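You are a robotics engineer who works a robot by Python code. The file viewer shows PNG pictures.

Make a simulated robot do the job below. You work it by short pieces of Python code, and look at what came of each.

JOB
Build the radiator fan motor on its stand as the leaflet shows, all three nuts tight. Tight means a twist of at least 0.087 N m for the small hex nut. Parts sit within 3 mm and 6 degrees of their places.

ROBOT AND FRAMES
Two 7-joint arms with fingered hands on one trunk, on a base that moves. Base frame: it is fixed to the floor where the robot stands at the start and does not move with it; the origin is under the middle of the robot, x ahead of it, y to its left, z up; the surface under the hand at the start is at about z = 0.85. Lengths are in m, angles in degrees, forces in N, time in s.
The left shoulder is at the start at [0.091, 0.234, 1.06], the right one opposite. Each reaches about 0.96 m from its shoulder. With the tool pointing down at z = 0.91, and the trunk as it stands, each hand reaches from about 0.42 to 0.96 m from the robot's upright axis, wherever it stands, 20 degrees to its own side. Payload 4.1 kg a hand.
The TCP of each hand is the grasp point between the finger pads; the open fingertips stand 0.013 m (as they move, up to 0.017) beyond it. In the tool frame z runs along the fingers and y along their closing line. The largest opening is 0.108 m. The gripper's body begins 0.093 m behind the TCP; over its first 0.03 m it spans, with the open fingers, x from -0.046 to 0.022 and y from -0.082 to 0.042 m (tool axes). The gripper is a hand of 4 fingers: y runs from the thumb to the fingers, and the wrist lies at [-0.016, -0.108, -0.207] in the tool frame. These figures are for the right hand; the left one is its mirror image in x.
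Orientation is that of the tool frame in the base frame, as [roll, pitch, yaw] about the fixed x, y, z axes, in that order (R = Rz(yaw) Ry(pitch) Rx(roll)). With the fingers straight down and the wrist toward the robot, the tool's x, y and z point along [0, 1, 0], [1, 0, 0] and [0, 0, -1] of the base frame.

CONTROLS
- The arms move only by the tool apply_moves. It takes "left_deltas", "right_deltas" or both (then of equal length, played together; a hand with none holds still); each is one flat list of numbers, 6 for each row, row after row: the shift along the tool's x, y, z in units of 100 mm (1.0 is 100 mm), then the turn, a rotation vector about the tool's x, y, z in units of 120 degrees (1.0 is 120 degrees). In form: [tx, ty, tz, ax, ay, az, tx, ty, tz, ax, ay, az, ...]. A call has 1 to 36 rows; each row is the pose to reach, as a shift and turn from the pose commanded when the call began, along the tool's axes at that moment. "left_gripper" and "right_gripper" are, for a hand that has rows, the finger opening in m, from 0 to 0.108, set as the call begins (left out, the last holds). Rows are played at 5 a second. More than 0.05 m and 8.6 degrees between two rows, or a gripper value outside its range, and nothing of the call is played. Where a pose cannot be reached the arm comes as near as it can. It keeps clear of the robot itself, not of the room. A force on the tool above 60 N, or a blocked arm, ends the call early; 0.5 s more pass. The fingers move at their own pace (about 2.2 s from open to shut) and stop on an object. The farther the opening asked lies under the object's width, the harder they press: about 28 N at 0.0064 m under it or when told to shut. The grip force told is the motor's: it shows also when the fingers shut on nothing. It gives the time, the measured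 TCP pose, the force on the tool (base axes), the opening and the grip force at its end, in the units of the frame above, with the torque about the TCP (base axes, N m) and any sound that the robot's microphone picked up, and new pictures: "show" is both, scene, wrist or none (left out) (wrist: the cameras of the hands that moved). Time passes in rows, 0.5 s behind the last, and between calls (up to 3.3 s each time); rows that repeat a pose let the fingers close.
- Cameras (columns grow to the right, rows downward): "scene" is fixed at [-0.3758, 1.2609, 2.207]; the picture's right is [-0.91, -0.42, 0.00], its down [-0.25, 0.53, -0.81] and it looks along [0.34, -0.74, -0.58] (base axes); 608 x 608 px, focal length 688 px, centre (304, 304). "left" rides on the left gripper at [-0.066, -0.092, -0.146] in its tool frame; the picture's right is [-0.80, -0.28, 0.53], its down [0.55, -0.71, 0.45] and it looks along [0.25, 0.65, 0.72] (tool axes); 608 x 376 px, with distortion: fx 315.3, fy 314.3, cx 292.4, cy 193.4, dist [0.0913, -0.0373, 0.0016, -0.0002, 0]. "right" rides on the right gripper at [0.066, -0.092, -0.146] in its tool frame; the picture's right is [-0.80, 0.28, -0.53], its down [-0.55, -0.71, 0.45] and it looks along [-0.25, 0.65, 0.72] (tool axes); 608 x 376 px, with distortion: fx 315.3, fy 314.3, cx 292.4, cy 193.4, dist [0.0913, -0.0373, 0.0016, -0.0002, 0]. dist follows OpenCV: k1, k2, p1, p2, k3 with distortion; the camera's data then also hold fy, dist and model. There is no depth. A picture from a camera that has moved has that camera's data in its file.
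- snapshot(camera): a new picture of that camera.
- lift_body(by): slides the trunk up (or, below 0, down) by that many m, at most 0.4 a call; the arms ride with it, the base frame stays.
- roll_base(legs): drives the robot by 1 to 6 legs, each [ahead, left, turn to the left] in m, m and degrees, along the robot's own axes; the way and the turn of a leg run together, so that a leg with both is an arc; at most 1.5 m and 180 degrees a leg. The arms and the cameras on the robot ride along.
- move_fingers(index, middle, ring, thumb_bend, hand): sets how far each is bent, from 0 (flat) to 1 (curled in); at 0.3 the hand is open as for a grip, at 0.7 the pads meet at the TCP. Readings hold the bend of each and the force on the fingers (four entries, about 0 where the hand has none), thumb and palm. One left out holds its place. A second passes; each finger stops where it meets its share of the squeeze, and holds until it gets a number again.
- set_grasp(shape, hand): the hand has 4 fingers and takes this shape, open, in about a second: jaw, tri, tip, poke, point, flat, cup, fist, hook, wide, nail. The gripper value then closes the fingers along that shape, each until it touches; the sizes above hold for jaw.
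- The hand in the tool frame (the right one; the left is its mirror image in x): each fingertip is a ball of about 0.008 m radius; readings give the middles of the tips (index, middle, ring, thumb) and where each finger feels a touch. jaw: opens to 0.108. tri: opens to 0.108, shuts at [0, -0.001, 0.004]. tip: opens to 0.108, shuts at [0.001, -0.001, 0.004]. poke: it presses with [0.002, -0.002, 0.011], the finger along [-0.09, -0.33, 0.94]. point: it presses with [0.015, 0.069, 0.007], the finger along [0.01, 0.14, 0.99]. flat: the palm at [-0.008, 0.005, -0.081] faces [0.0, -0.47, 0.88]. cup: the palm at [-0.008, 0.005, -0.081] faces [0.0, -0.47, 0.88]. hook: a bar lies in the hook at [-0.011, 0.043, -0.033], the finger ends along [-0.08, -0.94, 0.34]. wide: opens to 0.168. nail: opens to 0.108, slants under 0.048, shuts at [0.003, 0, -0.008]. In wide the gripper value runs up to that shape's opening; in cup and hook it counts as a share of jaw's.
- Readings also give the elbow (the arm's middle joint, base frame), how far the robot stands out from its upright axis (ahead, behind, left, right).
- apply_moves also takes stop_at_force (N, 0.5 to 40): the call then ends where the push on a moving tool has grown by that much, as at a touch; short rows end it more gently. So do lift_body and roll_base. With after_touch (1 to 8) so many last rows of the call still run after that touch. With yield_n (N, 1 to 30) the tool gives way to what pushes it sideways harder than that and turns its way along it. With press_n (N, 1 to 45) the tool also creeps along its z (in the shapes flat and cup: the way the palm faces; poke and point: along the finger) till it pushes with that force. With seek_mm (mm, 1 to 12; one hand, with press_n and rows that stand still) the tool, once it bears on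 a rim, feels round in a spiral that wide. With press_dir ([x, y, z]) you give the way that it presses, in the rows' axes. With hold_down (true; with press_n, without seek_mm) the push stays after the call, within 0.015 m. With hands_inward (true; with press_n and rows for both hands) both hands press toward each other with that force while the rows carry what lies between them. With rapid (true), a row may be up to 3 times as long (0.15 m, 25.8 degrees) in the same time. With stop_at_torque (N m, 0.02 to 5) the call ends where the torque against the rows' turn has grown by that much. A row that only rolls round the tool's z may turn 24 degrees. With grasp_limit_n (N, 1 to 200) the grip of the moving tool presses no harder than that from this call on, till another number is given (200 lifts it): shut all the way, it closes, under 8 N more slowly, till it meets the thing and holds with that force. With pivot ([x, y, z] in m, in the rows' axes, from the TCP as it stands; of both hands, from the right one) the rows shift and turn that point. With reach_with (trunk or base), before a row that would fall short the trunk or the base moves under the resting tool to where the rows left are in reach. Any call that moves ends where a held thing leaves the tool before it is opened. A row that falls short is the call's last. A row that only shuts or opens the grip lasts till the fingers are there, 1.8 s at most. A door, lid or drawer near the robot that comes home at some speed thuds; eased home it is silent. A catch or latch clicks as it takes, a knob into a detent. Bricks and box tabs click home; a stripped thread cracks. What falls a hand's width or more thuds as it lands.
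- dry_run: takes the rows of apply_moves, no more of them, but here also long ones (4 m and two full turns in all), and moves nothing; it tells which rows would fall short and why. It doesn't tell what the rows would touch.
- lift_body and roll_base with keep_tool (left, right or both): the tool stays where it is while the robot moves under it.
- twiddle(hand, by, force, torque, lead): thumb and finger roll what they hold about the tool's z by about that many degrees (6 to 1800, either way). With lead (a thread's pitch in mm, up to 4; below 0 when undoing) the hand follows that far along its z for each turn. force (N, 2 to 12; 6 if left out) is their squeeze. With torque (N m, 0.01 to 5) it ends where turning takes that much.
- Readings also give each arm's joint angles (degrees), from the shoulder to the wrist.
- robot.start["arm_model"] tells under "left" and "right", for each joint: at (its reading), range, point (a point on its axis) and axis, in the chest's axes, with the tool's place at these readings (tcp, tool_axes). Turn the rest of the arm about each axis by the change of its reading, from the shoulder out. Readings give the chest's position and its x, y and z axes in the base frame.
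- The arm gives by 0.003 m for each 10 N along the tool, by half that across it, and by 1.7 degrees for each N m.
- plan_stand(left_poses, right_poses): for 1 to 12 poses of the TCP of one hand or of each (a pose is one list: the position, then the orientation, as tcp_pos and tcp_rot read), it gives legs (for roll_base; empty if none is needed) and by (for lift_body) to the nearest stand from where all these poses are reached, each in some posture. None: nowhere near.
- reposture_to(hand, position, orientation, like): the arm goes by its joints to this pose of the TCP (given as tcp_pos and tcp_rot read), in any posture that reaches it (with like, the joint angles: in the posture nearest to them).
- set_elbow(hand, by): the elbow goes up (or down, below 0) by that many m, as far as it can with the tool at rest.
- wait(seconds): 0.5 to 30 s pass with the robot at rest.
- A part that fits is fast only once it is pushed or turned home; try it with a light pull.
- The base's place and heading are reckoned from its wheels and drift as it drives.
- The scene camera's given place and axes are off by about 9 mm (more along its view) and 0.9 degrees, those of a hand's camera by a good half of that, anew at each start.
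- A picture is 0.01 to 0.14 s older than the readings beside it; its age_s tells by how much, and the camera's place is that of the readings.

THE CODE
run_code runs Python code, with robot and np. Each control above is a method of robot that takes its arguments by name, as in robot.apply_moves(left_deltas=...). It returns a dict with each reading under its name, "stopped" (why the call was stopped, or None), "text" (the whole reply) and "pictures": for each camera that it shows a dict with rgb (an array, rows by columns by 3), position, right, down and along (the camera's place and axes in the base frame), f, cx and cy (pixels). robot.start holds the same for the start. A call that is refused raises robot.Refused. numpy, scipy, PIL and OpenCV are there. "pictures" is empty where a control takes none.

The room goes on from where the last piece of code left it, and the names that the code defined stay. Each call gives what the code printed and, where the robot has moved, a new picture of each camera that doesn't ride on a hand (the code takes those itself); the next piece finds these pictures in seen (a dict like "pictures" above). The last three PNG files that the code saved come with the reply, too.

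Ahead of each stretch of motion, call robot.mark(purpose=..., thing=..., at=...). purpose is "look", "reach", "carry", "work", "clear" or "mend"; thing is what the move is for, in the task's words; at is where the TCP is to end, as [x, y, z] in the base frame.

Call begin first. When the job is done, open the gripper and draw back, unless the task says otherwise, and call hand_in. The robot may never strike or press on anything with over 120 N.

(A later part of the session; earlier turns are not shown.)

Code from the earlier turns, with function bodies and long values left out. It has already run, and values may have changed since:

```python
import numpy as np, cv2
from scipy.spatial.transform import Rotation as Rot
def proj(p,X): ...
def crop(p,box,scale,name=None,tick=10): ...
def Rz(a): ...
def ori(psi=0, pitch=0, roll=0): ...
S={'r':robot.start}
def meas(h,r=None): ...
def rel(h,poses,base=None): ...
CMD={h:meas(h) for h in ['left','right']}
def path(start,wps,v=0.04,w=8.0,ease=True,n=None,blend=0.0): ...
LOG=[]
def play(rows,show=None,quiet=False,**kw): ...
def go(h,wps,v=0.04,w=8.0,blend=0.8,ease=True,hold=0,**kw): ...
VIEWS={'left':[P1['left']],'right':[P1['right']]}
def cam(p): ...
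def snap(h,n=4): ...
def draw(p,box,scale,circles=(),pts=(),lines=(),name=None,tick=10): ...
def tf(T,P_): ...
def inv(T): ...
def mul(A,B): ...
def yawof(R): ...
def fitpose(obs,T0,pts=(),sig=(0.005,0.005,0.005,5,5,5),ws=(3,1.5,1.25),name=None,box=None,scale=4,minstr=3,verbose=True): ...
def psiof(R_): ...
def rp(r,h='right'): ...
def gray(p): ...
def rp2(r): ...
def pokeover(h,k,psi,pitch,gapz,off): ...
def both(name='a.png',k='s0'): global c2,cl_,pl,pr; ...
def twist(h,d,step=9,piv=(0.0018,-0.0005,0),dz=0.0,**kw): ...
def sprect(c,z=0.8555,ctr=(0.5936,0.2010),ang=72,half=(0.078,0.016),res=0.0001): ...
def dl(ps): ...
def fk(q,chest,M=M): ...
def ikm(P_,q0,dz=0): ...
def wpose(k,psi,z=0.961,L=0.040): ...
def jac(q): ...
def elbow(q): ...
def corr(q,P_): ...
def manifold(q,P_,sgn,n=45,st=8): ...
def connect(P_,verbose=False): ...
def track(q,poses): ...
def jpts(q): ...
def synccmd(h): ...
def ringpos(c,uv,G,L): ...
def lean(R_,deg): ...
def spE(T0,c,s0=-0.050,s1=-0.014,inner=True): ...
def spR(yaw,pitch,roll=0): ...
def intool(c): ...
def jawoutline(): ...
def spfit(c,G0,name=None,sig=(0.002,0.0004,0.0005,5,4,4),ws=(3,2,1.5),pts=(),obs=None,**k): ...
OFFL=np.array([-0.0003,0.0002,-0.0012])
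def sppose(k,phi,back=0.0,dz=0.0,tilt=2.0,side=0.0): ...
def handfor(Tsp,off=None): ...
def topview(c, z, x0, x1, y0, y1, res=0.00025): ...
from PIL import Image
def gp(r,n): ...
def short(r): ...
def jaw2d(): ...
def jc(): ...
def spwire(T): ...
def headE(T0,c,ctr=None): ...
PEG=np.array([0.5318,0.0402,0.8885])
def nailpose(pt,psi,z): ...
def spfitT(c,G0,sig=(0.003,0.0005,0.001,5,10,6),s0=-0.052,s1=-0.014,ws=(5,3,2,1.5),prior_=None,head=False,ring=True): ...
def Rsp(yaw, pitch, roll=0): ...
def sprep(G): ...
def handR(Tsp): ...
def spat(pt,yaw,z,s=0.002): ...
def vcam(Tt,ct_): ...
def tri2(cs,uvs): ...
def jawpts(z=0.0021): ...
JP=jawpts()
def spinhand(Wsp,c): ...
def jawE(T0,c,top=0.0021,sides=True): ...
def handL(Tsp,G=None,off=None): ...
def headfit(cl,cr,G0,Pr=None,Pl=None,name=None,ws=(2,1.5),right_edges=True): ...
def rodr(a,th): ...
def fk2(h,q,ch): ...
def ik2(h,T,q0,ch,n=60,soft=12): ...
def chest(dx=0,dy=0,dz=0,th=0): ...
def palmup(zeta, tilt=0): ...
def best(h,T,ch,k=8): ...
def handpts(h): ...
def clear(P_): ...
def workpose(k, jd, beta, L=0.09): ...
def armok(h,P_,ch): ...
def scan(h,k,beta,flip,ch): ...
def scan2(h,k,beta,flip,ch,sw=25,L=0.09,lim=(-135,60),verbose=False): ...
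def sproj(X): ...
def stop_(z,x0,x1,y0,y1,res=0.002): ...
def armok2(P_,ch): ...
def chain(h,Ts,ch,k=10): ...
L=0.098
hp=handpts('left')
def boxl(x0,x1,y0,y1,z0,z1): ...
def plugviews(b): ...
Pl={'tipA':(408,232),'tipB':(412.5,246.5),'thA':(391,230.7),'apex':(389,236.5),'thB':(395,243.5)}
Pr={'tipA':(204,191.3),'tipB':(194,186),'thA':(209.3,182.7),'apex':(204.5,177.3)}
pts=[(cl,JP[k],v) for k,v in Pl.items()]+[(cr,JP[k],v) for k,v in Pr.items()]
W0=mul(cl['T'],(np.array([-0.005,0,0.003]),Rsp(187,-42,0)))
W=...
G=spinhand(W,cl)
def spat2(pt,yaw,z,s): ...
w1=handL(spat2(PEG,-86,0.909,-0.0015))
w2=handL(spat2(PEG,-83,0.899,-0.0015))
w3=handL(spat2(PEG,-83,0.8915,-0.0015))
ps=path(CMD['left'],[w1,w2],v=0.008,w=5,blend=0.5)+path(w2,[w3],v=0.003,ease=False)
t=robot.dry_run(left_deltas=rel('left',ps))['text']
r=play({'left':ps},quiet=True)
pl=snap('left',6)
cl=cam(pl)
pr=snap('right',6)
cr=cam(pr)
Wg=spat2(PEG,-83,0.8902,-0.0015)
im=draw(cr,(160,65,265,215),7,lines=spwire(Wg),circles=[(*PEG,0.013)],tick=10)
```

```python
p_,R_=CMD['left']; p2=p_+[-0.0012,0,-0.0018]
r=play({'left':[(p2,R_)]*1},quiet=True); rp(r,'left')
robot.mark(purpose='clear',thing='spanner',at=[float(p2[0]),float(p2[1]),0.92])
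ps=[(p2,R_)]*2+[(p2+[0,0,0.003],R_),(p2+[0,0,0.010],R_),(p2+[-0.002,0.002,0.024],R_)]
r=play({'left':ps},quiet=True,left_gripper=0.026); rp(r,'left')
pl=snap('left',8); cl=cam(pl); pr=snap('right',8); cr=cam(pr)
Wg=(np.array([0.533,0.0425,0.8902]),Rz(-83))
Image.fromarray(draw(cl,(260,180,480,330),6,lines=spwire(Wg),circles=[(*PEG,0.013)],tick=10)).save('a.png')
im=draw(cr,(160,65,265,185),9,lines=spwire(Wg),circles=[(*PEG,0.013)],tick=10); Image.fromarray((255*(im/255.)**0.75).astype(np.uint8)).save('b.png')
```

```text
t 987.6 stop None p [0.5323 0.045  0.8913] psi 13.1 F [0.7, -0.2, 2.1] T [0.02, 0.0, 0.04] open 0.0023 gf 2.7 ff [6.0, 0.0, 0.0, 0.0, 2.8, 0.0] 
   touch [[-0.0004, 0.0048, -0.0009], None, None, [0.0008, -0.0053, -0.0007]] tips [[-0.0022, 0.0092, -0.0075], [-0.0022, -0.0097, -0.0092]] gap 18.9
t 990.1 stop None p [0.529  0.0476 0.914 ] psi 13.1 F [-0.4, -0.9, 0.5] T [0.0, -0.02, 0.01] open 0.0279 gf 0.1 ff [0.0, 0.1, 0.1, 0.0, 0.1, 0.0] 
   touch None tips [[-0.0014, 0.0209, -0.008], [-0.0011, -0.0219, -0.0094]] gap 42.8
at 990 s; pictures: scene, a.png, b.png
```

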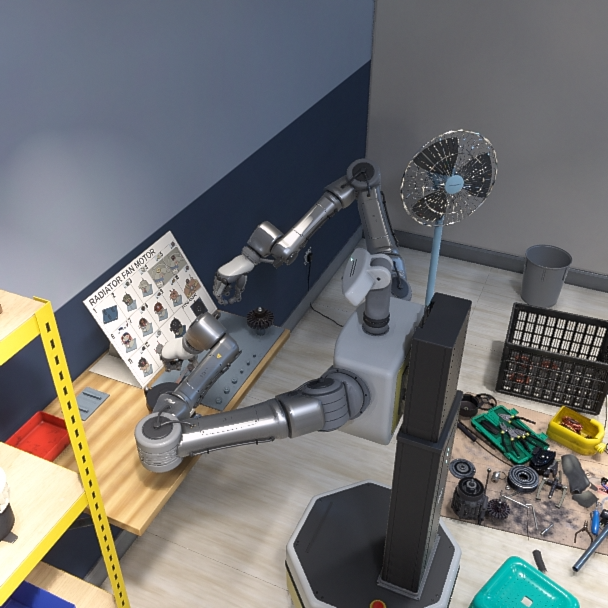

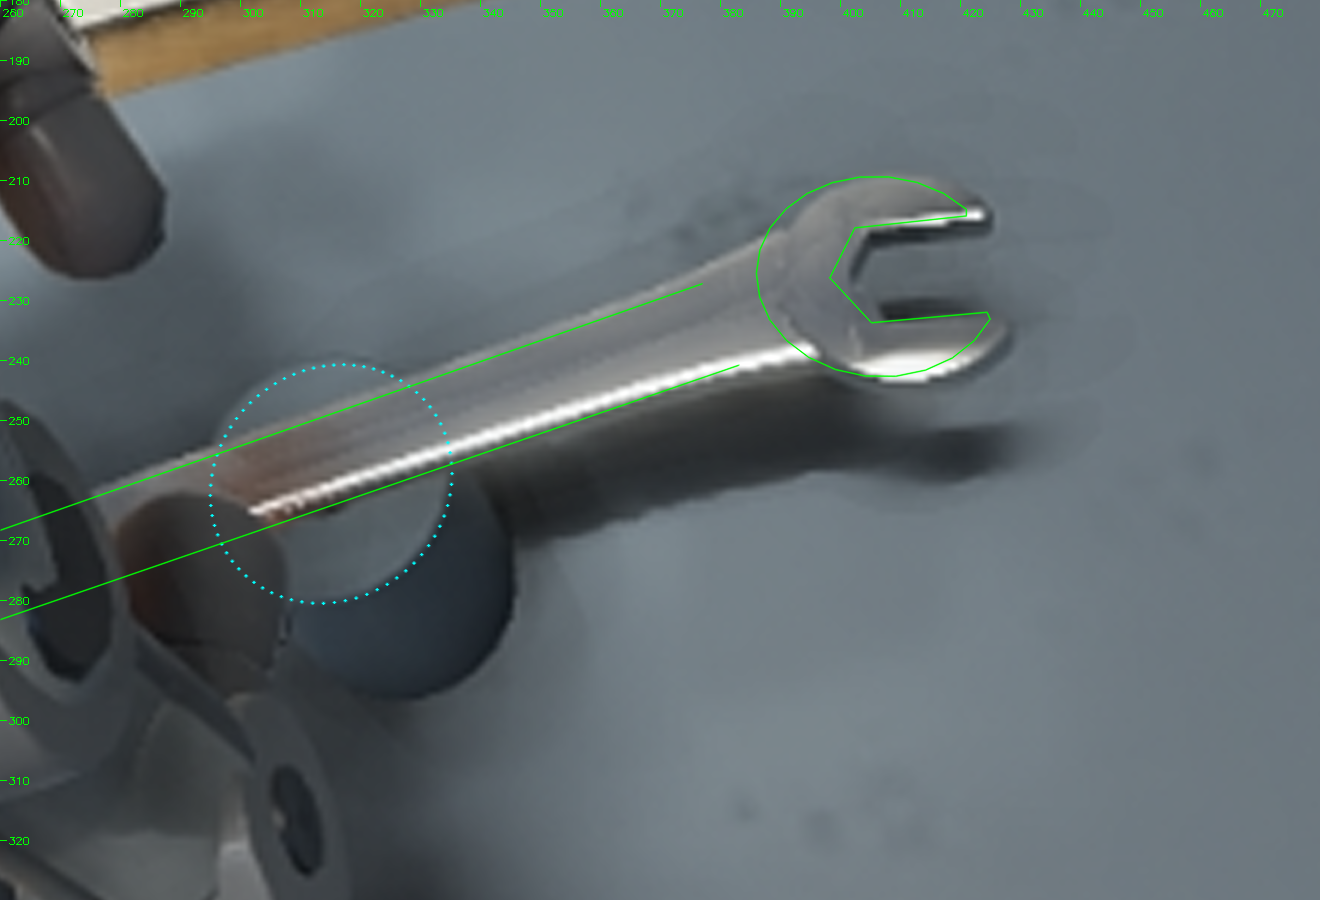

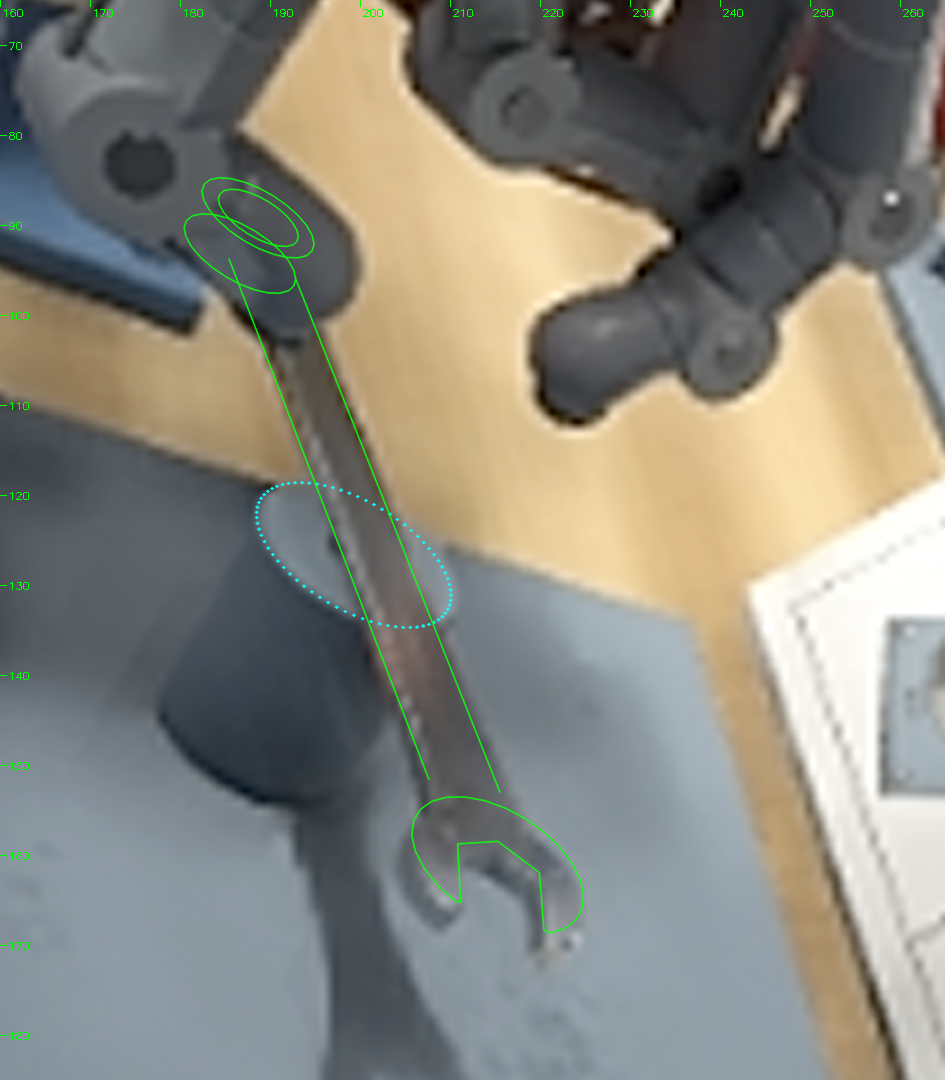

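```python
Pl={'tipA':(424,215.7),'tipB':(428,232.5),'thA':(404.3,218),'apex':(401,226),'thB':(407,234)}
Pr={'tipA':(220.8,170.8),'tipB':(211,166.5)}
pts=[(cl,JP[k],v) for k,v in Pl.items()]+[(cr,JP[k],v) for k,v in Pr.items()]
Wp=Wg
for it in range(2): Wp=fitpose([(cl,spE(Wp,cl,-0.005,0.034)[-2:]),(cr,spE(Wp,cr,-0.04,-0.012,inner=False)[-2:])],(np.r_[Wp[0][:2],0.8902],Rz(yawof(Wp[1]))),pts=pts,sig=(0.002,0.002,0.0004,0.3,0.3,3),ws=(2,1.5),minstr=3)
PG=tf(Wp,[-0.036,0,0])[0]; psiG=yawof(Wp[1])+90; print(PG,psiG)
def fam(h,T,ch,k=30):
    o=[a for a in best(h,T,ch,k)]; out=[]
    for m,q,P_ in o:
        if all(np.abs(q-q2).max()>35 for _,q2,_ in out): out.append((m,q,P_))
    return out
q=np.array(S['r']['left_joint angles']); T=meas('left',S['r']); print('now',q)
for dz in (0.1,0.2,0.3):
    q,err,m,P_=ik2('left',T,q,chest(0,0,dz)); print(dz,q.round(),round(m),P_[3].round(2))
for dz in (0.25,0.32):
  ch=chest(0,0,dz); print('--- dz',dz)
  q1=q
  for th in (15,30,45,58):
    q1,err,m,P_=ik2('left',(PG+[0,0,0.005],ori(psiG,th)),q1,ch); print('pitch',th,q1.round(),round(m),P_[3].round(2),round(armok2(P_,ch),3))
  for nm,T in (('s0',workpose('s0',144,90,L)),('s0e',workpose('s0',104,90,L)),('sRc',workpose('sR',156,90,L)),('sRa',workpose('sR',96,90,L)),('sRb',workpose('sR',36,90,L)),('sLa',workpose('sL',51,90,L)),('sLb',workpose('sL',-9,90,L))):
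    for m,q2,P_ in fam('left',T,ch,16)[:3]: print(nm,round(m),q2.round().astype(int).tolist(),P_[3].round(2),round(armok2(P_,ch),3))
```

```text
pose [0.5344 0.0412 0.8893] yaw -83.64 zaxis [-0.06  0.22] n 81 med px 0.30 sd [0.18 0.12 0.28] [0.22 0.29 0.21]
pose [0.5345 0.0412 0.8893] yaw -83.63 zaxis [-0.07  0.24] n 80 med px 0.27 sd [0.18 0.12 0.28] [0.23 0.29 0.21]
[0.53046097 0.07700985 0.88914816] 6.365534874967437
now [ 72.3  60.8 -62.5 138.2  54.  -89.8 108.7]
0.1 [ 70.  60. -80. 135.  38. -80. 115.] 9 [0.34 0.42 1.14]
0.2 [ 60.  55. -85. 128.  24. -75. 116.] 16 [0.33 0.41 1.17]
0.3 [ 47.  48. -84. 117.  13. -70. 113.] 27 [0.3  0.4  1.18]
--- dz 0.25
pitch 15 [ 43.  47. -83. 120.  -5. -84. 102.] 24 [0.28 0.4  1.11] 0.087
pitch 30 [ 25.  40. -70. 114. -31. -79.  93.] 30 [0.2  0.38 1.02] 0.078
pitch 45 [ 14.  34. -62. 105. -57. -69.  96.] 39 [0.14 0.36 0.98] 0.063
pitch 58 [  9.  30. -57.  96. -78. -64. 109.] 48 [0.11 0.34 0.96] 0.021
s0 24 [87, 27, -120, 99, 55, -91, -22] [0.43 0.21 1.29] 0.141
s0 17 [28, -4, -26, 79, -44, -98, -101] [0.23 0.11 0.97] 0.059
s0 17 [26, -6, -10, 97, 130, 97, 55] [0.22 0.11 0.96] 0.052
s0e 31 [9, 10, -38, 113, -29, -82, -127] [0.12 0.21 0.92] 0.078
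s0e 21 [37, 39, -76, 119, -8, -94, -82] [0.27 0.36 1.06] 0.09
s0e 13 [92, 32, -119, 114, -151, 82, 139] [0.43 0.23 1.34] 0.117
sRc 23 [94, 17, -124, 102, 74, -92, -6] [0.43 0.14 1.32] 0.112
sRc 21 [92, 17, -116, 78, -108, 93, 151] [0.43 0.13 1.31] 0.112
sRc 8 [23, -15, -24, 78, -57, -106, -96] [0.19 0.05 0.97] 0.024
sRa 20 [0, 12, -51, 124, -37, -85, -127] [0.05 0.22 0.92] 0.063
sRa 13 [92, 19, -121, 126, -151, 95, 150] [0.43 0.15 1.32] 0.125
sRb 17 [-17, 34, -3, 127, -114, 61, -42] [-0.06  0.38  0.98] 0.151
sRb 16 [1, 69, -36, 128, -120, 26, -10] [0.06 0.52 1.14] 0.151
sRb 11 [26, 79, -86, 133, -34, -20, -98] [0.13 0.53 1.21] 0.151
sLa 18 [-23, 30, 9, 126, -115, 60, -40] [-0.1   0.36  0.99] 0.162
sLa 16 [43, 87, -107, 128, -62, -28, -55] [0.15 0.54 1.29] 0.168
sLa 14 [10, 85, -70, 130, -44, -20, -81] [0.07 0.55 1.24] 0.168
sLb 49 [15, 84, -56, 92, -36, 64, -123] [0.1  0.54 1.24] 0.022
sLb 37 [40, 89, -91, 95, -21, 57, -135] [0.14 0.54 1.3 ] 0.022
sLb 31 [-2, 65, -15, 88, -62, 84, -106] [0.05 0.51 1.13] 0.022
--- dz 0.32
pitch 15 [ 37.  43. -84. 109. -11. -77. 103.] 35 [0.26 0.38 1.14] 0.092
pitch 30 [ 23.  38. -74. 103. -37. -73. 101.] 41 [0.19 0.37 1.08] 0.087
pitch 45 [ 14.  32. -66.  93. -62. -67. 109.] 48 [0.14 0.35 1.04] 0.063
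pitch 58 [ 11.  28. -61.  82. -83. -66. 121.] 49 [0.12 0.32 1.03] 0.021
s0 30 [81, 20, -112, 70, -127, 85, 138] [0.43 0.17 1.31] 0.141
s0 24 [76, 24, -117, 89, 47, -91, -25] [0.42 0.21 1.29] 0.141
s0 21 [27, 0, -33, 71, -38, -94, -90] [0.22 0.13 1.03] 0.066
s0e 36 [7, 13, -41, 104, -32, -73, -118] [0.1  0.23 0.99] 0.088
s0e 29 [30, 35, -75, 108, -15, -86, -82] [0.24 0.35 1.09] 0.108
s0e 9 [86, 26, -124, 106, -155, 80, 144] [0.43 0.21 1.35] 0.117
sRc 22 [84, 15, -123, 93, 68, -93, -8] [0.43 0.14 1.32] 0.112
sRc 12 [22, -11, -29, 70, -51, -103, -85] [0.19 0.07 1.03] 0.025
sRc 11 [20, -12, -16, 91, 121, 102, 72] [0.18 0.08 1.02] 0.021
sRa 29 [-1, 16, -54, 115, -38, -76, -115] [0.04 0.25 0.99] 0.088
sRa 8 [-7, 11, -30, 127, 156, 72, 36] [0.01 0.23 0.99] 0.08
sRa 8 [86, 14, -126, 117, -156, 93, 152] [0.43 0.14 1.33] 0.14
sRb 27 [-19, 35, -10, 117, -112, 50, -52] [-0.07  0.38  1.06] 0.151
sRb 26 [41, 72, -106, 118, -67, -23, -60] [0.2  0.51 1.28] 0.151
sRb 24 [8, 68, -51, 120, -127, 16, -7] [0.09 0.51 1.2 ] 0.151
sLa 28 [-23, 45, -9, 116, -111, 35, -40] [-0.08  0.43  1.11] 0.168
sLa 26 [11, 78, -73, 118, -60, -19, -67] [0.08 0.54 1.26] 0.168
sLa 9 [-25, 13, 1, 135, 46, -67, 142] [-0.12  0.25  1.02] 0.093
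sLb 47 [13, 75, -54, 83, -41, 66, -125] [0.1  0.53 1.25] 0.022
sLb 38 [0, 65, -17, 101, 116, -77, 87] [0.06 0.51 1.2 ] 0.022
sLb 6 [73, 14, 139, 78, -84, -109, -8] [0.41 0.21 1.25] 0.022
at 990 s; pictures: none, as the robot has not moved
```

```python
TH=58
RG=ori(psiG,TH); PGv=np.r_[PG[:2],0.8900]
HG=(PGv-0.0035*RG[:,2]+0.0004*RG[:,1]+[0,0,0.002]-OFFL,RG)
robot.mark(purpose='reach',thing='spanner',at=[float(v) for v in HG[0]])
r=go('left',[(np.array([0.515,0.062,0.95]),ori(psiG+2,8))],v=0.02,w=6,quiet=True); rp(r,'left')
r=robot.set_grasp(shape='tri',hand='left'); S['r']=r; LOG.append(r)
r=robot.lift_body(by=0.32,keep_tool='both'); S['r']=r; LOG.append(r); print(r['text'][:1500])
```

```text
t 991.3 stop None p [0.5163 0.0638 0.9503] psi 8.5 F [0.0, 0.4, -0.3] T [0.01, 0.02, -0.01] open 0.0279 gf 0.1 ff [0.0, 0.1, 0.1, 0.1, 0.0, 0.1] 
   touch None tips [[-0.0014, 0.0209, -0.008], [-0.0011, -0.0219, -0.0094]] gap 42.8
time_s: 997.5
left_tcp_pos: [0.5165, 0.0635, 0.9482]
left_tcp_rot: [171.9, -0.2, 98.5]
left_force: [0.8, -1.0, -1.3]
left_wrist_torque: [-0.04, 0.0, 0.02]
left_opening: 0.1034
left_gripper_force: 0.0
left_shape: tri
left_bend: [0.31, 0.3, 0.95, 0.32]
left_finger forces: [0.0, 0.0, 0.0, 0.0, 0.1, 0.0]
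left_fingertips: [[-0.0092, 0.0615, 0.0044], [0.0106, 0.0619, 0.0032], [0.0269, -0.0077, -0.0602], [0.0075, -0.0605, 0.0026]]
left_joint angles: [53.1, 47.3, -93.6, 121.9, 5.9, -85.3, 111.4]
left_elbow: [0.3223, 0.3849, 1.2196]
right_tcp_pos: [0.5154, -0.1902, 0.9831]
right_tcp_rot: [165.2, -0.5, 148.0]
right_force: [0.0, 0.2, -0.3]
right_wrist_torque: [-0.03, -0.04, -0.01]
right_opening: 0.0054
right_gripper_force: 0.0
right_shape: nail
right_bend: [0.73, 0.93, 0.95, 0.3]
right_finger forces: [0.1, 0.0, 0.0, 0.0, 0.1, 0.0]
right_fingertips: [[0.0034, 0.0098, -0.0067], [-0.0088, -0.0037, -0.0509], [-0.0271, -0.0066, -0.06], [0.0018, -0.0116, -0.009]]
right_joint angles: [53.9, 63.3, -90.3, 116.3, 14.5, -15.1, 54.1]
right_elbow: [0.2812, -0.6004, 1.2847]
trunk travel left (down, up): [-0.873, 0.067]
robot x, y, heading: [-0.0406, -0.0697, 0.1]
stands out: [0.632, 0.289, 0.532, 0.609]
chest position: [-0.0352, -0.0719, 1.3643]
chest axes: [[1.0, -0.0008, -0.0038], [0.0008, 1.0, 0.0004], [0.0038, -0.0004, 1.0]]
at 997 s; pictures: scene
```

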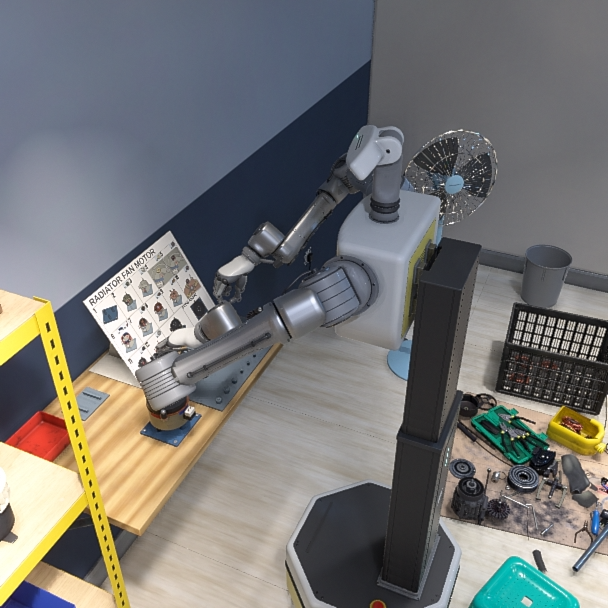

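```python
for h in ('left','right'):
    synccmd(h); print(h,CMD[h][0],meas(h,S['r'])[0])
pre=(HG[0]-RG[:,2]*0.028+[0,0,0.002],RG)
ps=path(CMD['left'],[(np.array([0.503,0.068,0.93]),ori(psiG,40)),pre],v=0.01,w=6,blend=0.8)
t=robot.dry_run(left_deltas=rel('left',ps))['text']; print(len(ps),t[:300])
print([round(clear(tf(P_,hp))*1000) for P_ in ps],[round(tf(P_,hp)[:,2].min(),3) for P_ in ps])
assert t.startswith('every')
r=play({'left':ps},quiet=True,left_gripper=0.02); rp(r,'left'); print(r['left_joint angles'],r['left_elbow'],r['left_fingertips'])
pl=snap('left',8); cl=cam(pl); pr=snap('right',8); cr=cam(pr)
Image.fromarray(draw(cl,(100,60,608,376),3,lines=spwire(Wp),circles=[(*PEG,0.013)],tick=50)).save('a.png')
im=draw(cr,(0,0,300,200),5,lines=spwire(Wp),circles=[(*PEG,0.013)],tick=50); Image.fromarray((255*(im/255.)**0.75).astype(np.uint8)).save('b.png')
```

```text
CMD corrected by [ 1.   0.9 -0.5]
left [0.51600297 0.06291013 0.94945106] [0.5165 0.0635 0.9482]
  CMD corrected by [ 1.1 -0.5 -0.5]
right [ 0.51613051 -0.19050805  0.98446138] [ 0.5154 -0.1902  0.9831]
10 every row is in reach
left fingertips at the last pose, as now bent (base frame): [[0.541, 0.069, 0.962], [0.539, 0.088, 0.963], [0.447, 0.095, 0.937], [0.474, 0.078, 0.859]]
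[33, 31, 29, 27, 25, 24, 22, 21, 19, 18] [np.float64(0.931), np.float64(0.926), np.float64(0.92), np.float64(0.915), np.float64(0.91), np.float64(0.905), np.float64(0.9), np.float64(0.893), np.float64(0.884), np.float64(0.877)]
t 999.9 stop None p [0.5042 0.0742 0.9122] psi 6.4 F [0.6, 0.4, -0.6] T [0.01, -0.02, -0.01] open 0.0196 gf 0.1 ff [0.0, 0.0, 0.0, 0.0, 0.1, 0.0] 
   touch None tips [[-0.0088, 0.0158, 0.0036], [0.0, -0.0167, 0.003]] gap 32.5
[37.9, 35.8, -105.9, 91.8, -54.5, -101.2, 129.8] [0.268, 0.3471, 1.1143] [[-0.0088, 0.0158, 0.0036], [0.009, 0.0158, 0.0037], [0.0269, -0.0077, -0.0602], [0.0, -0.0167, 0.003]]
at 1000 s; pictures: scene, a.png, b.png
```

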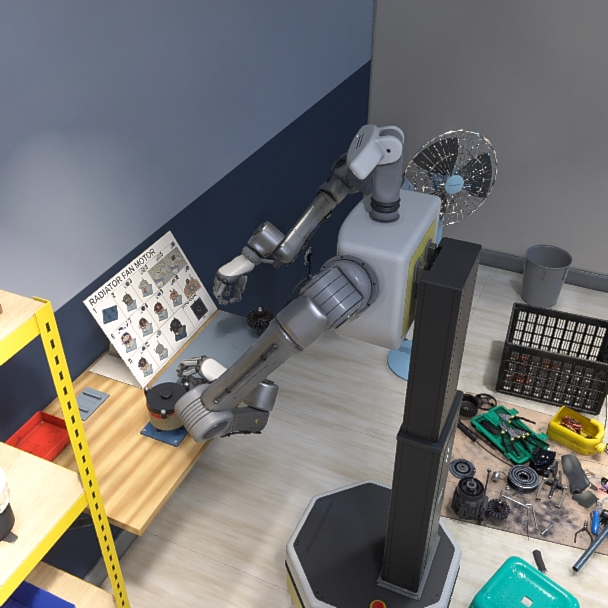

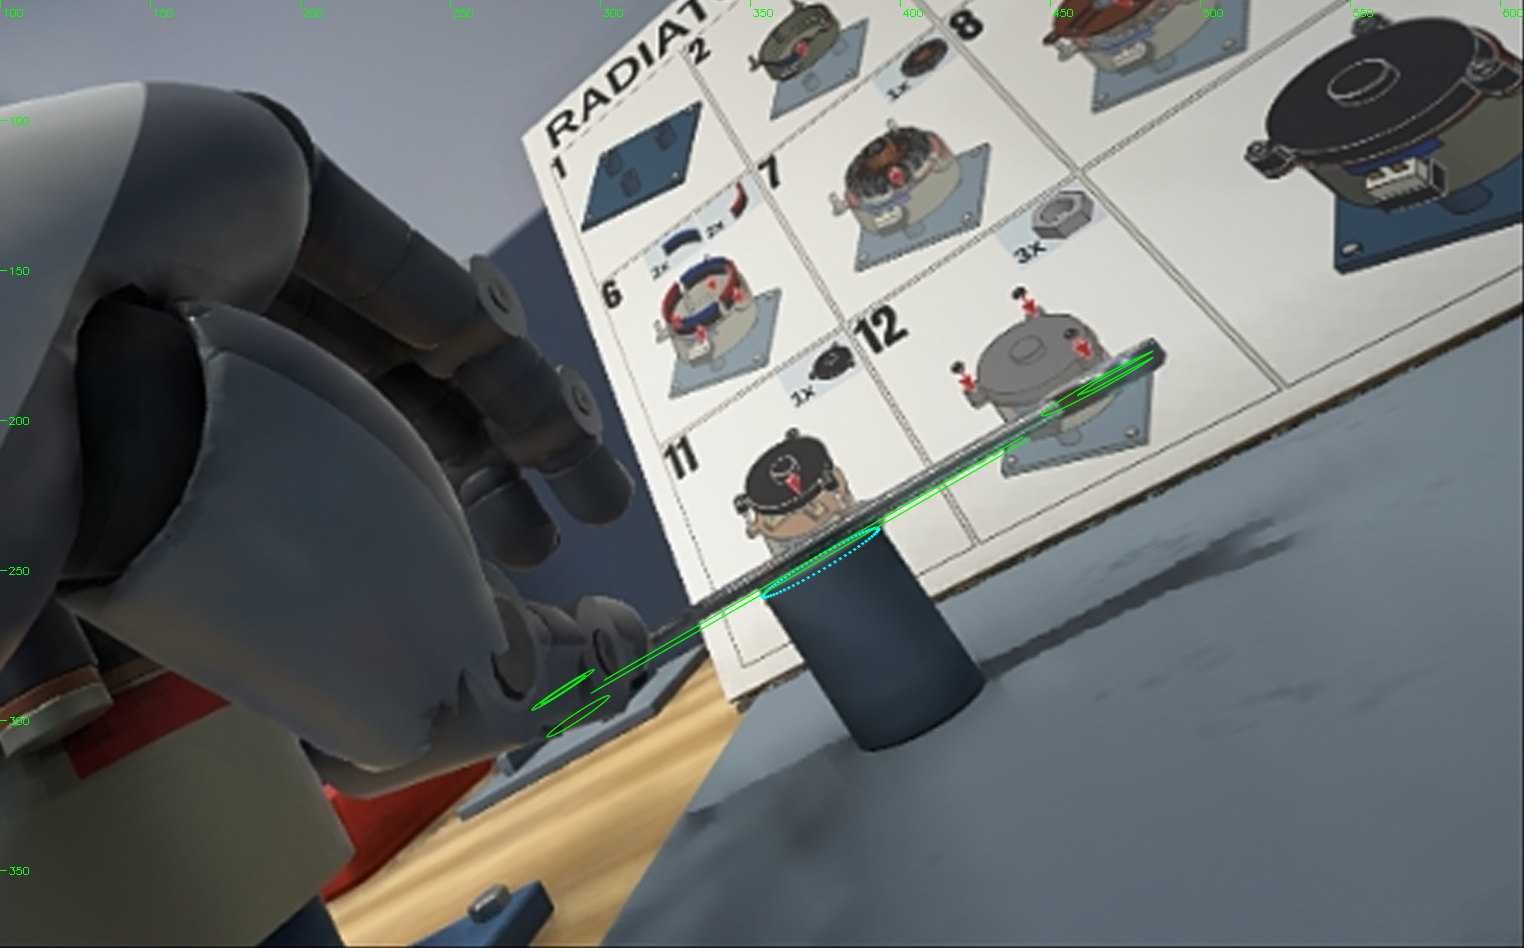

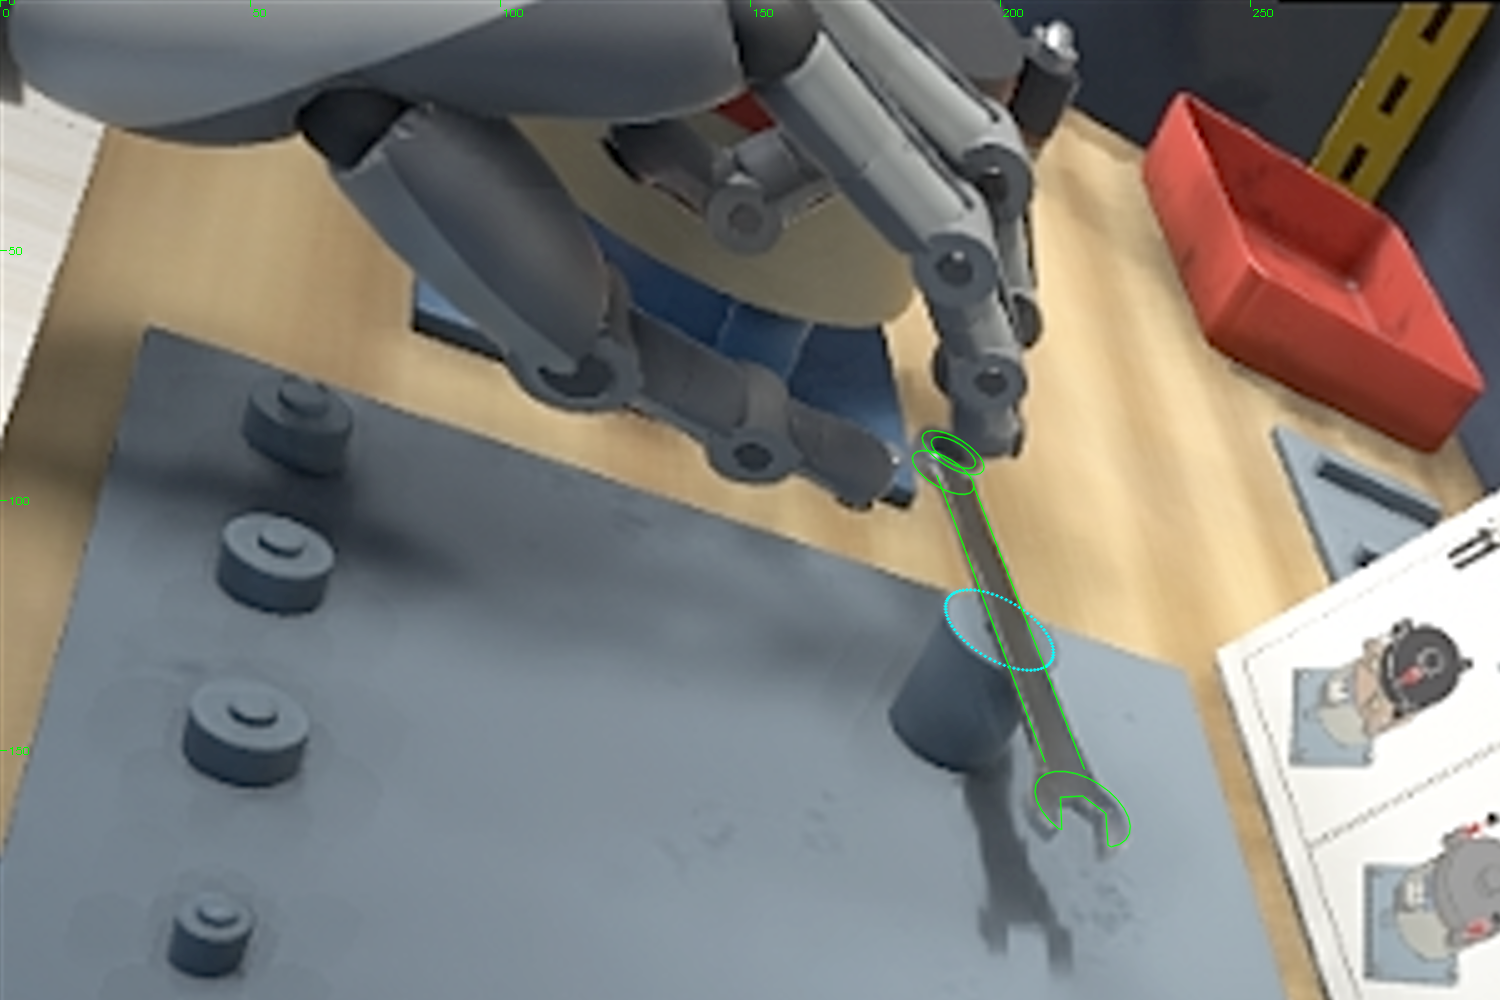

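```python
pl=snap('left',20); cl=cam(pl)
im=crop(cl,(300,160,500,290),9,None,10); Image.fromarray(im).save('a.png')
im=crop(cl,(345,215,405,270),20,None,10); Image.fromarray((255*(im/255.)**0.7).astype(np.uint8)).save('b.png')
```

```text
at 1000 s; pictures: a.png, b.png
```

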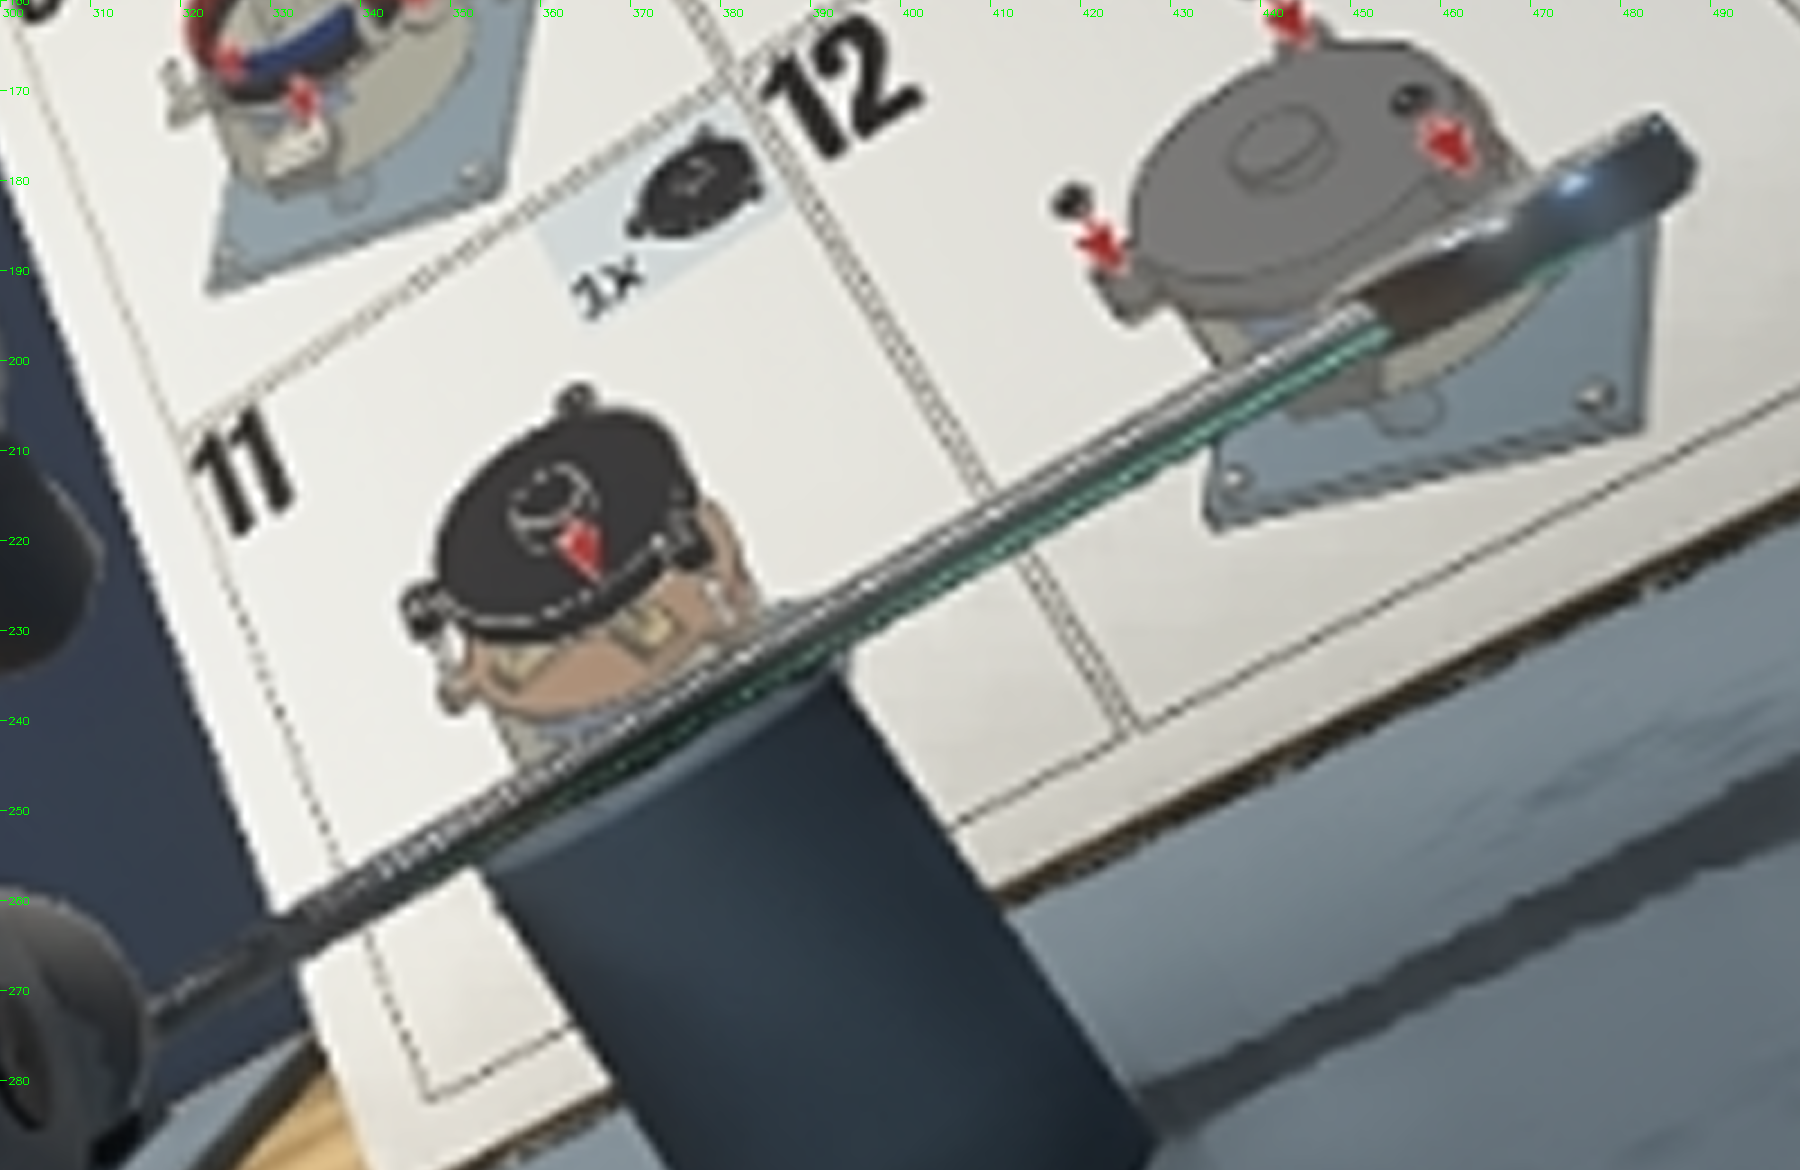

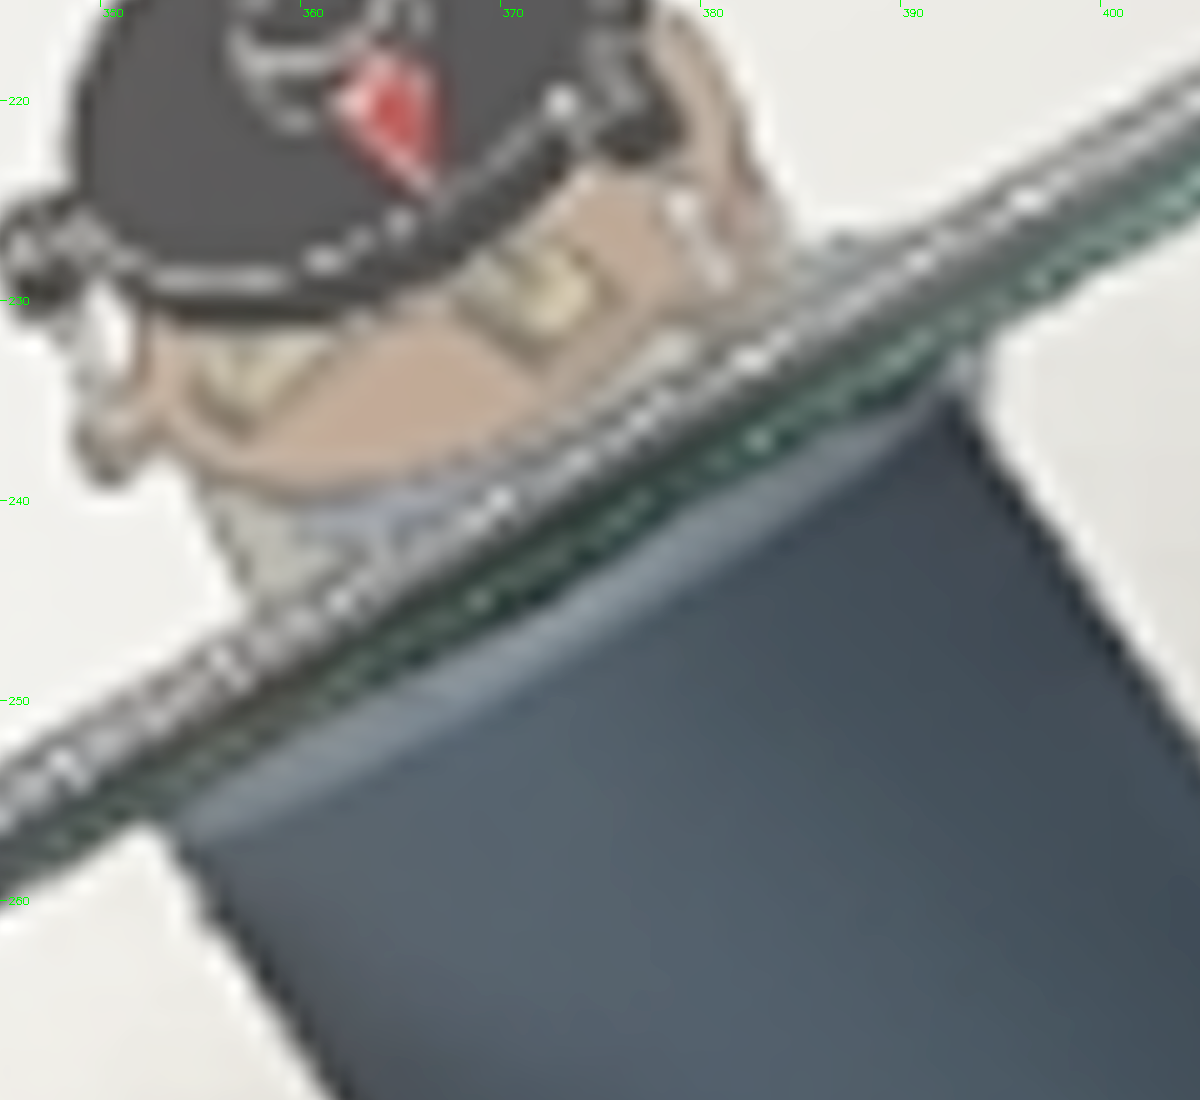

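```python
pr=snap('right',10); cr=cam(pr)
W0=(np.r_[Wp[0][:2],0.8912],Rz(yawof(Wp[1])))
for it in range(2): W0=fitpose([(cl,spE(W0,cl,-0.022,-0.012)[-2:]+spE(W0,cl,0.016,0.036)[-2:]),(cr,spE(W0,cr,-0.05,-0.012,inner=False)[-2:])],W0,pts=[(cr,JP[k],v) for k,v in {'tipA':(220.8,169.8),'tipB':(211,165.5)}.items()][:0],sig=(0.002,0.0005,0.002,1,0.3,1),ws=(2.5,1.5),minstr=3)
Wp=W0
PGv=tf(Wp,[-0.036,0,0])[0]; a=tf(inv(cl['T']),PGv)[0]; print('shaft point',PGv,'in tool',a*1000,'vis-read',(cl['T'][0]-meas('left',S['r'])[0])*1000,'track',(meas('left',S['r'])[0]-CMD['left'][0])*1000)
want=np.array([0,-0.0004,0.0035])+cl['T'][1].T@np.array([0,0,-0.0015])
d=cl['T'][1]@(a-want); tgt=(CMD['left'][0]+d,CMD['left'][1]); print(tgt[0],'clear',clear(tf(tgt,hp)),tf(tgt,hp)[:,2].min())
r=go('left',[tgt],v=0.006,quiet=True); rp(r,'left')
pl=snap('left',10); cl=cam(pl); pr=snap('right',10); cr=cam(pr)
print('in tool',tf(inv(cl['T']),PGv)[0]*1000,'want',want*1000)
tips=tf(cl['T'],np.array(r['left_fingertips']))
Image.fromarray(draw(cl,(230,130,500,300),6,lines=spwire(Wp),circles=[(*PEG,0.013)],pts=list(tips[[0,1,3]]),tick=50)).save('a.png')
im=draw(cr,(140,60,260,180),8,lines=spwire(Wp),circles=[(*PEG,0.013)],pts=list(tips[[0,1,3]]),tick=50); Image.fromarray((255*(im/255.)**0.75).astype(np.uint8)).save('b.png')
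```

```text
pose [0.5313 0.0412 0.892 ] yaw -83.80 zaxis [-0.4  -0.11] n 70 med px 0.21 sd [0.29 0.5  0.06] [0.15 0.28 0.5 ]
pose [0.5312 0.0412 0.892 ] yaw -83.88 zaxis [-0.76 -0.12] n 69 med px 0.19 sd [0.29 0.5  0.06] [0.14 0.28 0.51]
shaft point [0.5274038  0.07700484 0.89202048] in tool [ 0.12704682 -4.92606664 30.0931409 ] vis-read [ 0.33270282  0.18281806 -0.18159449] track [-0.22281032  0.32840708 -0.03167606]
[0.52454201 0.07619291 0.89591242] clear 0.0066130637586902016 0.8608110269860701
t 1001.5 stop None p [0.5249 0.0757 0.8949] psi 6.4 F [0.1, 0.1, -0.2] T [0.02, -0.01, -0.02] open 0.0186 gf 0.1 ff [0.0, 0.1, 0.0, 0.1, 0.1, 0.1] 
   touch None tips [[-0.0099, 0.0172, 0.004], [0.0004, -0.0181, 0.0031]] gap 35.3
in tool [ 0.55226624 -0.47484179  3.73626182] want [ 3.93884360e-03 -1.67643753e+00  4.28783990e+00]
at 1002 s; pictures: scene, a.png, b.png
```

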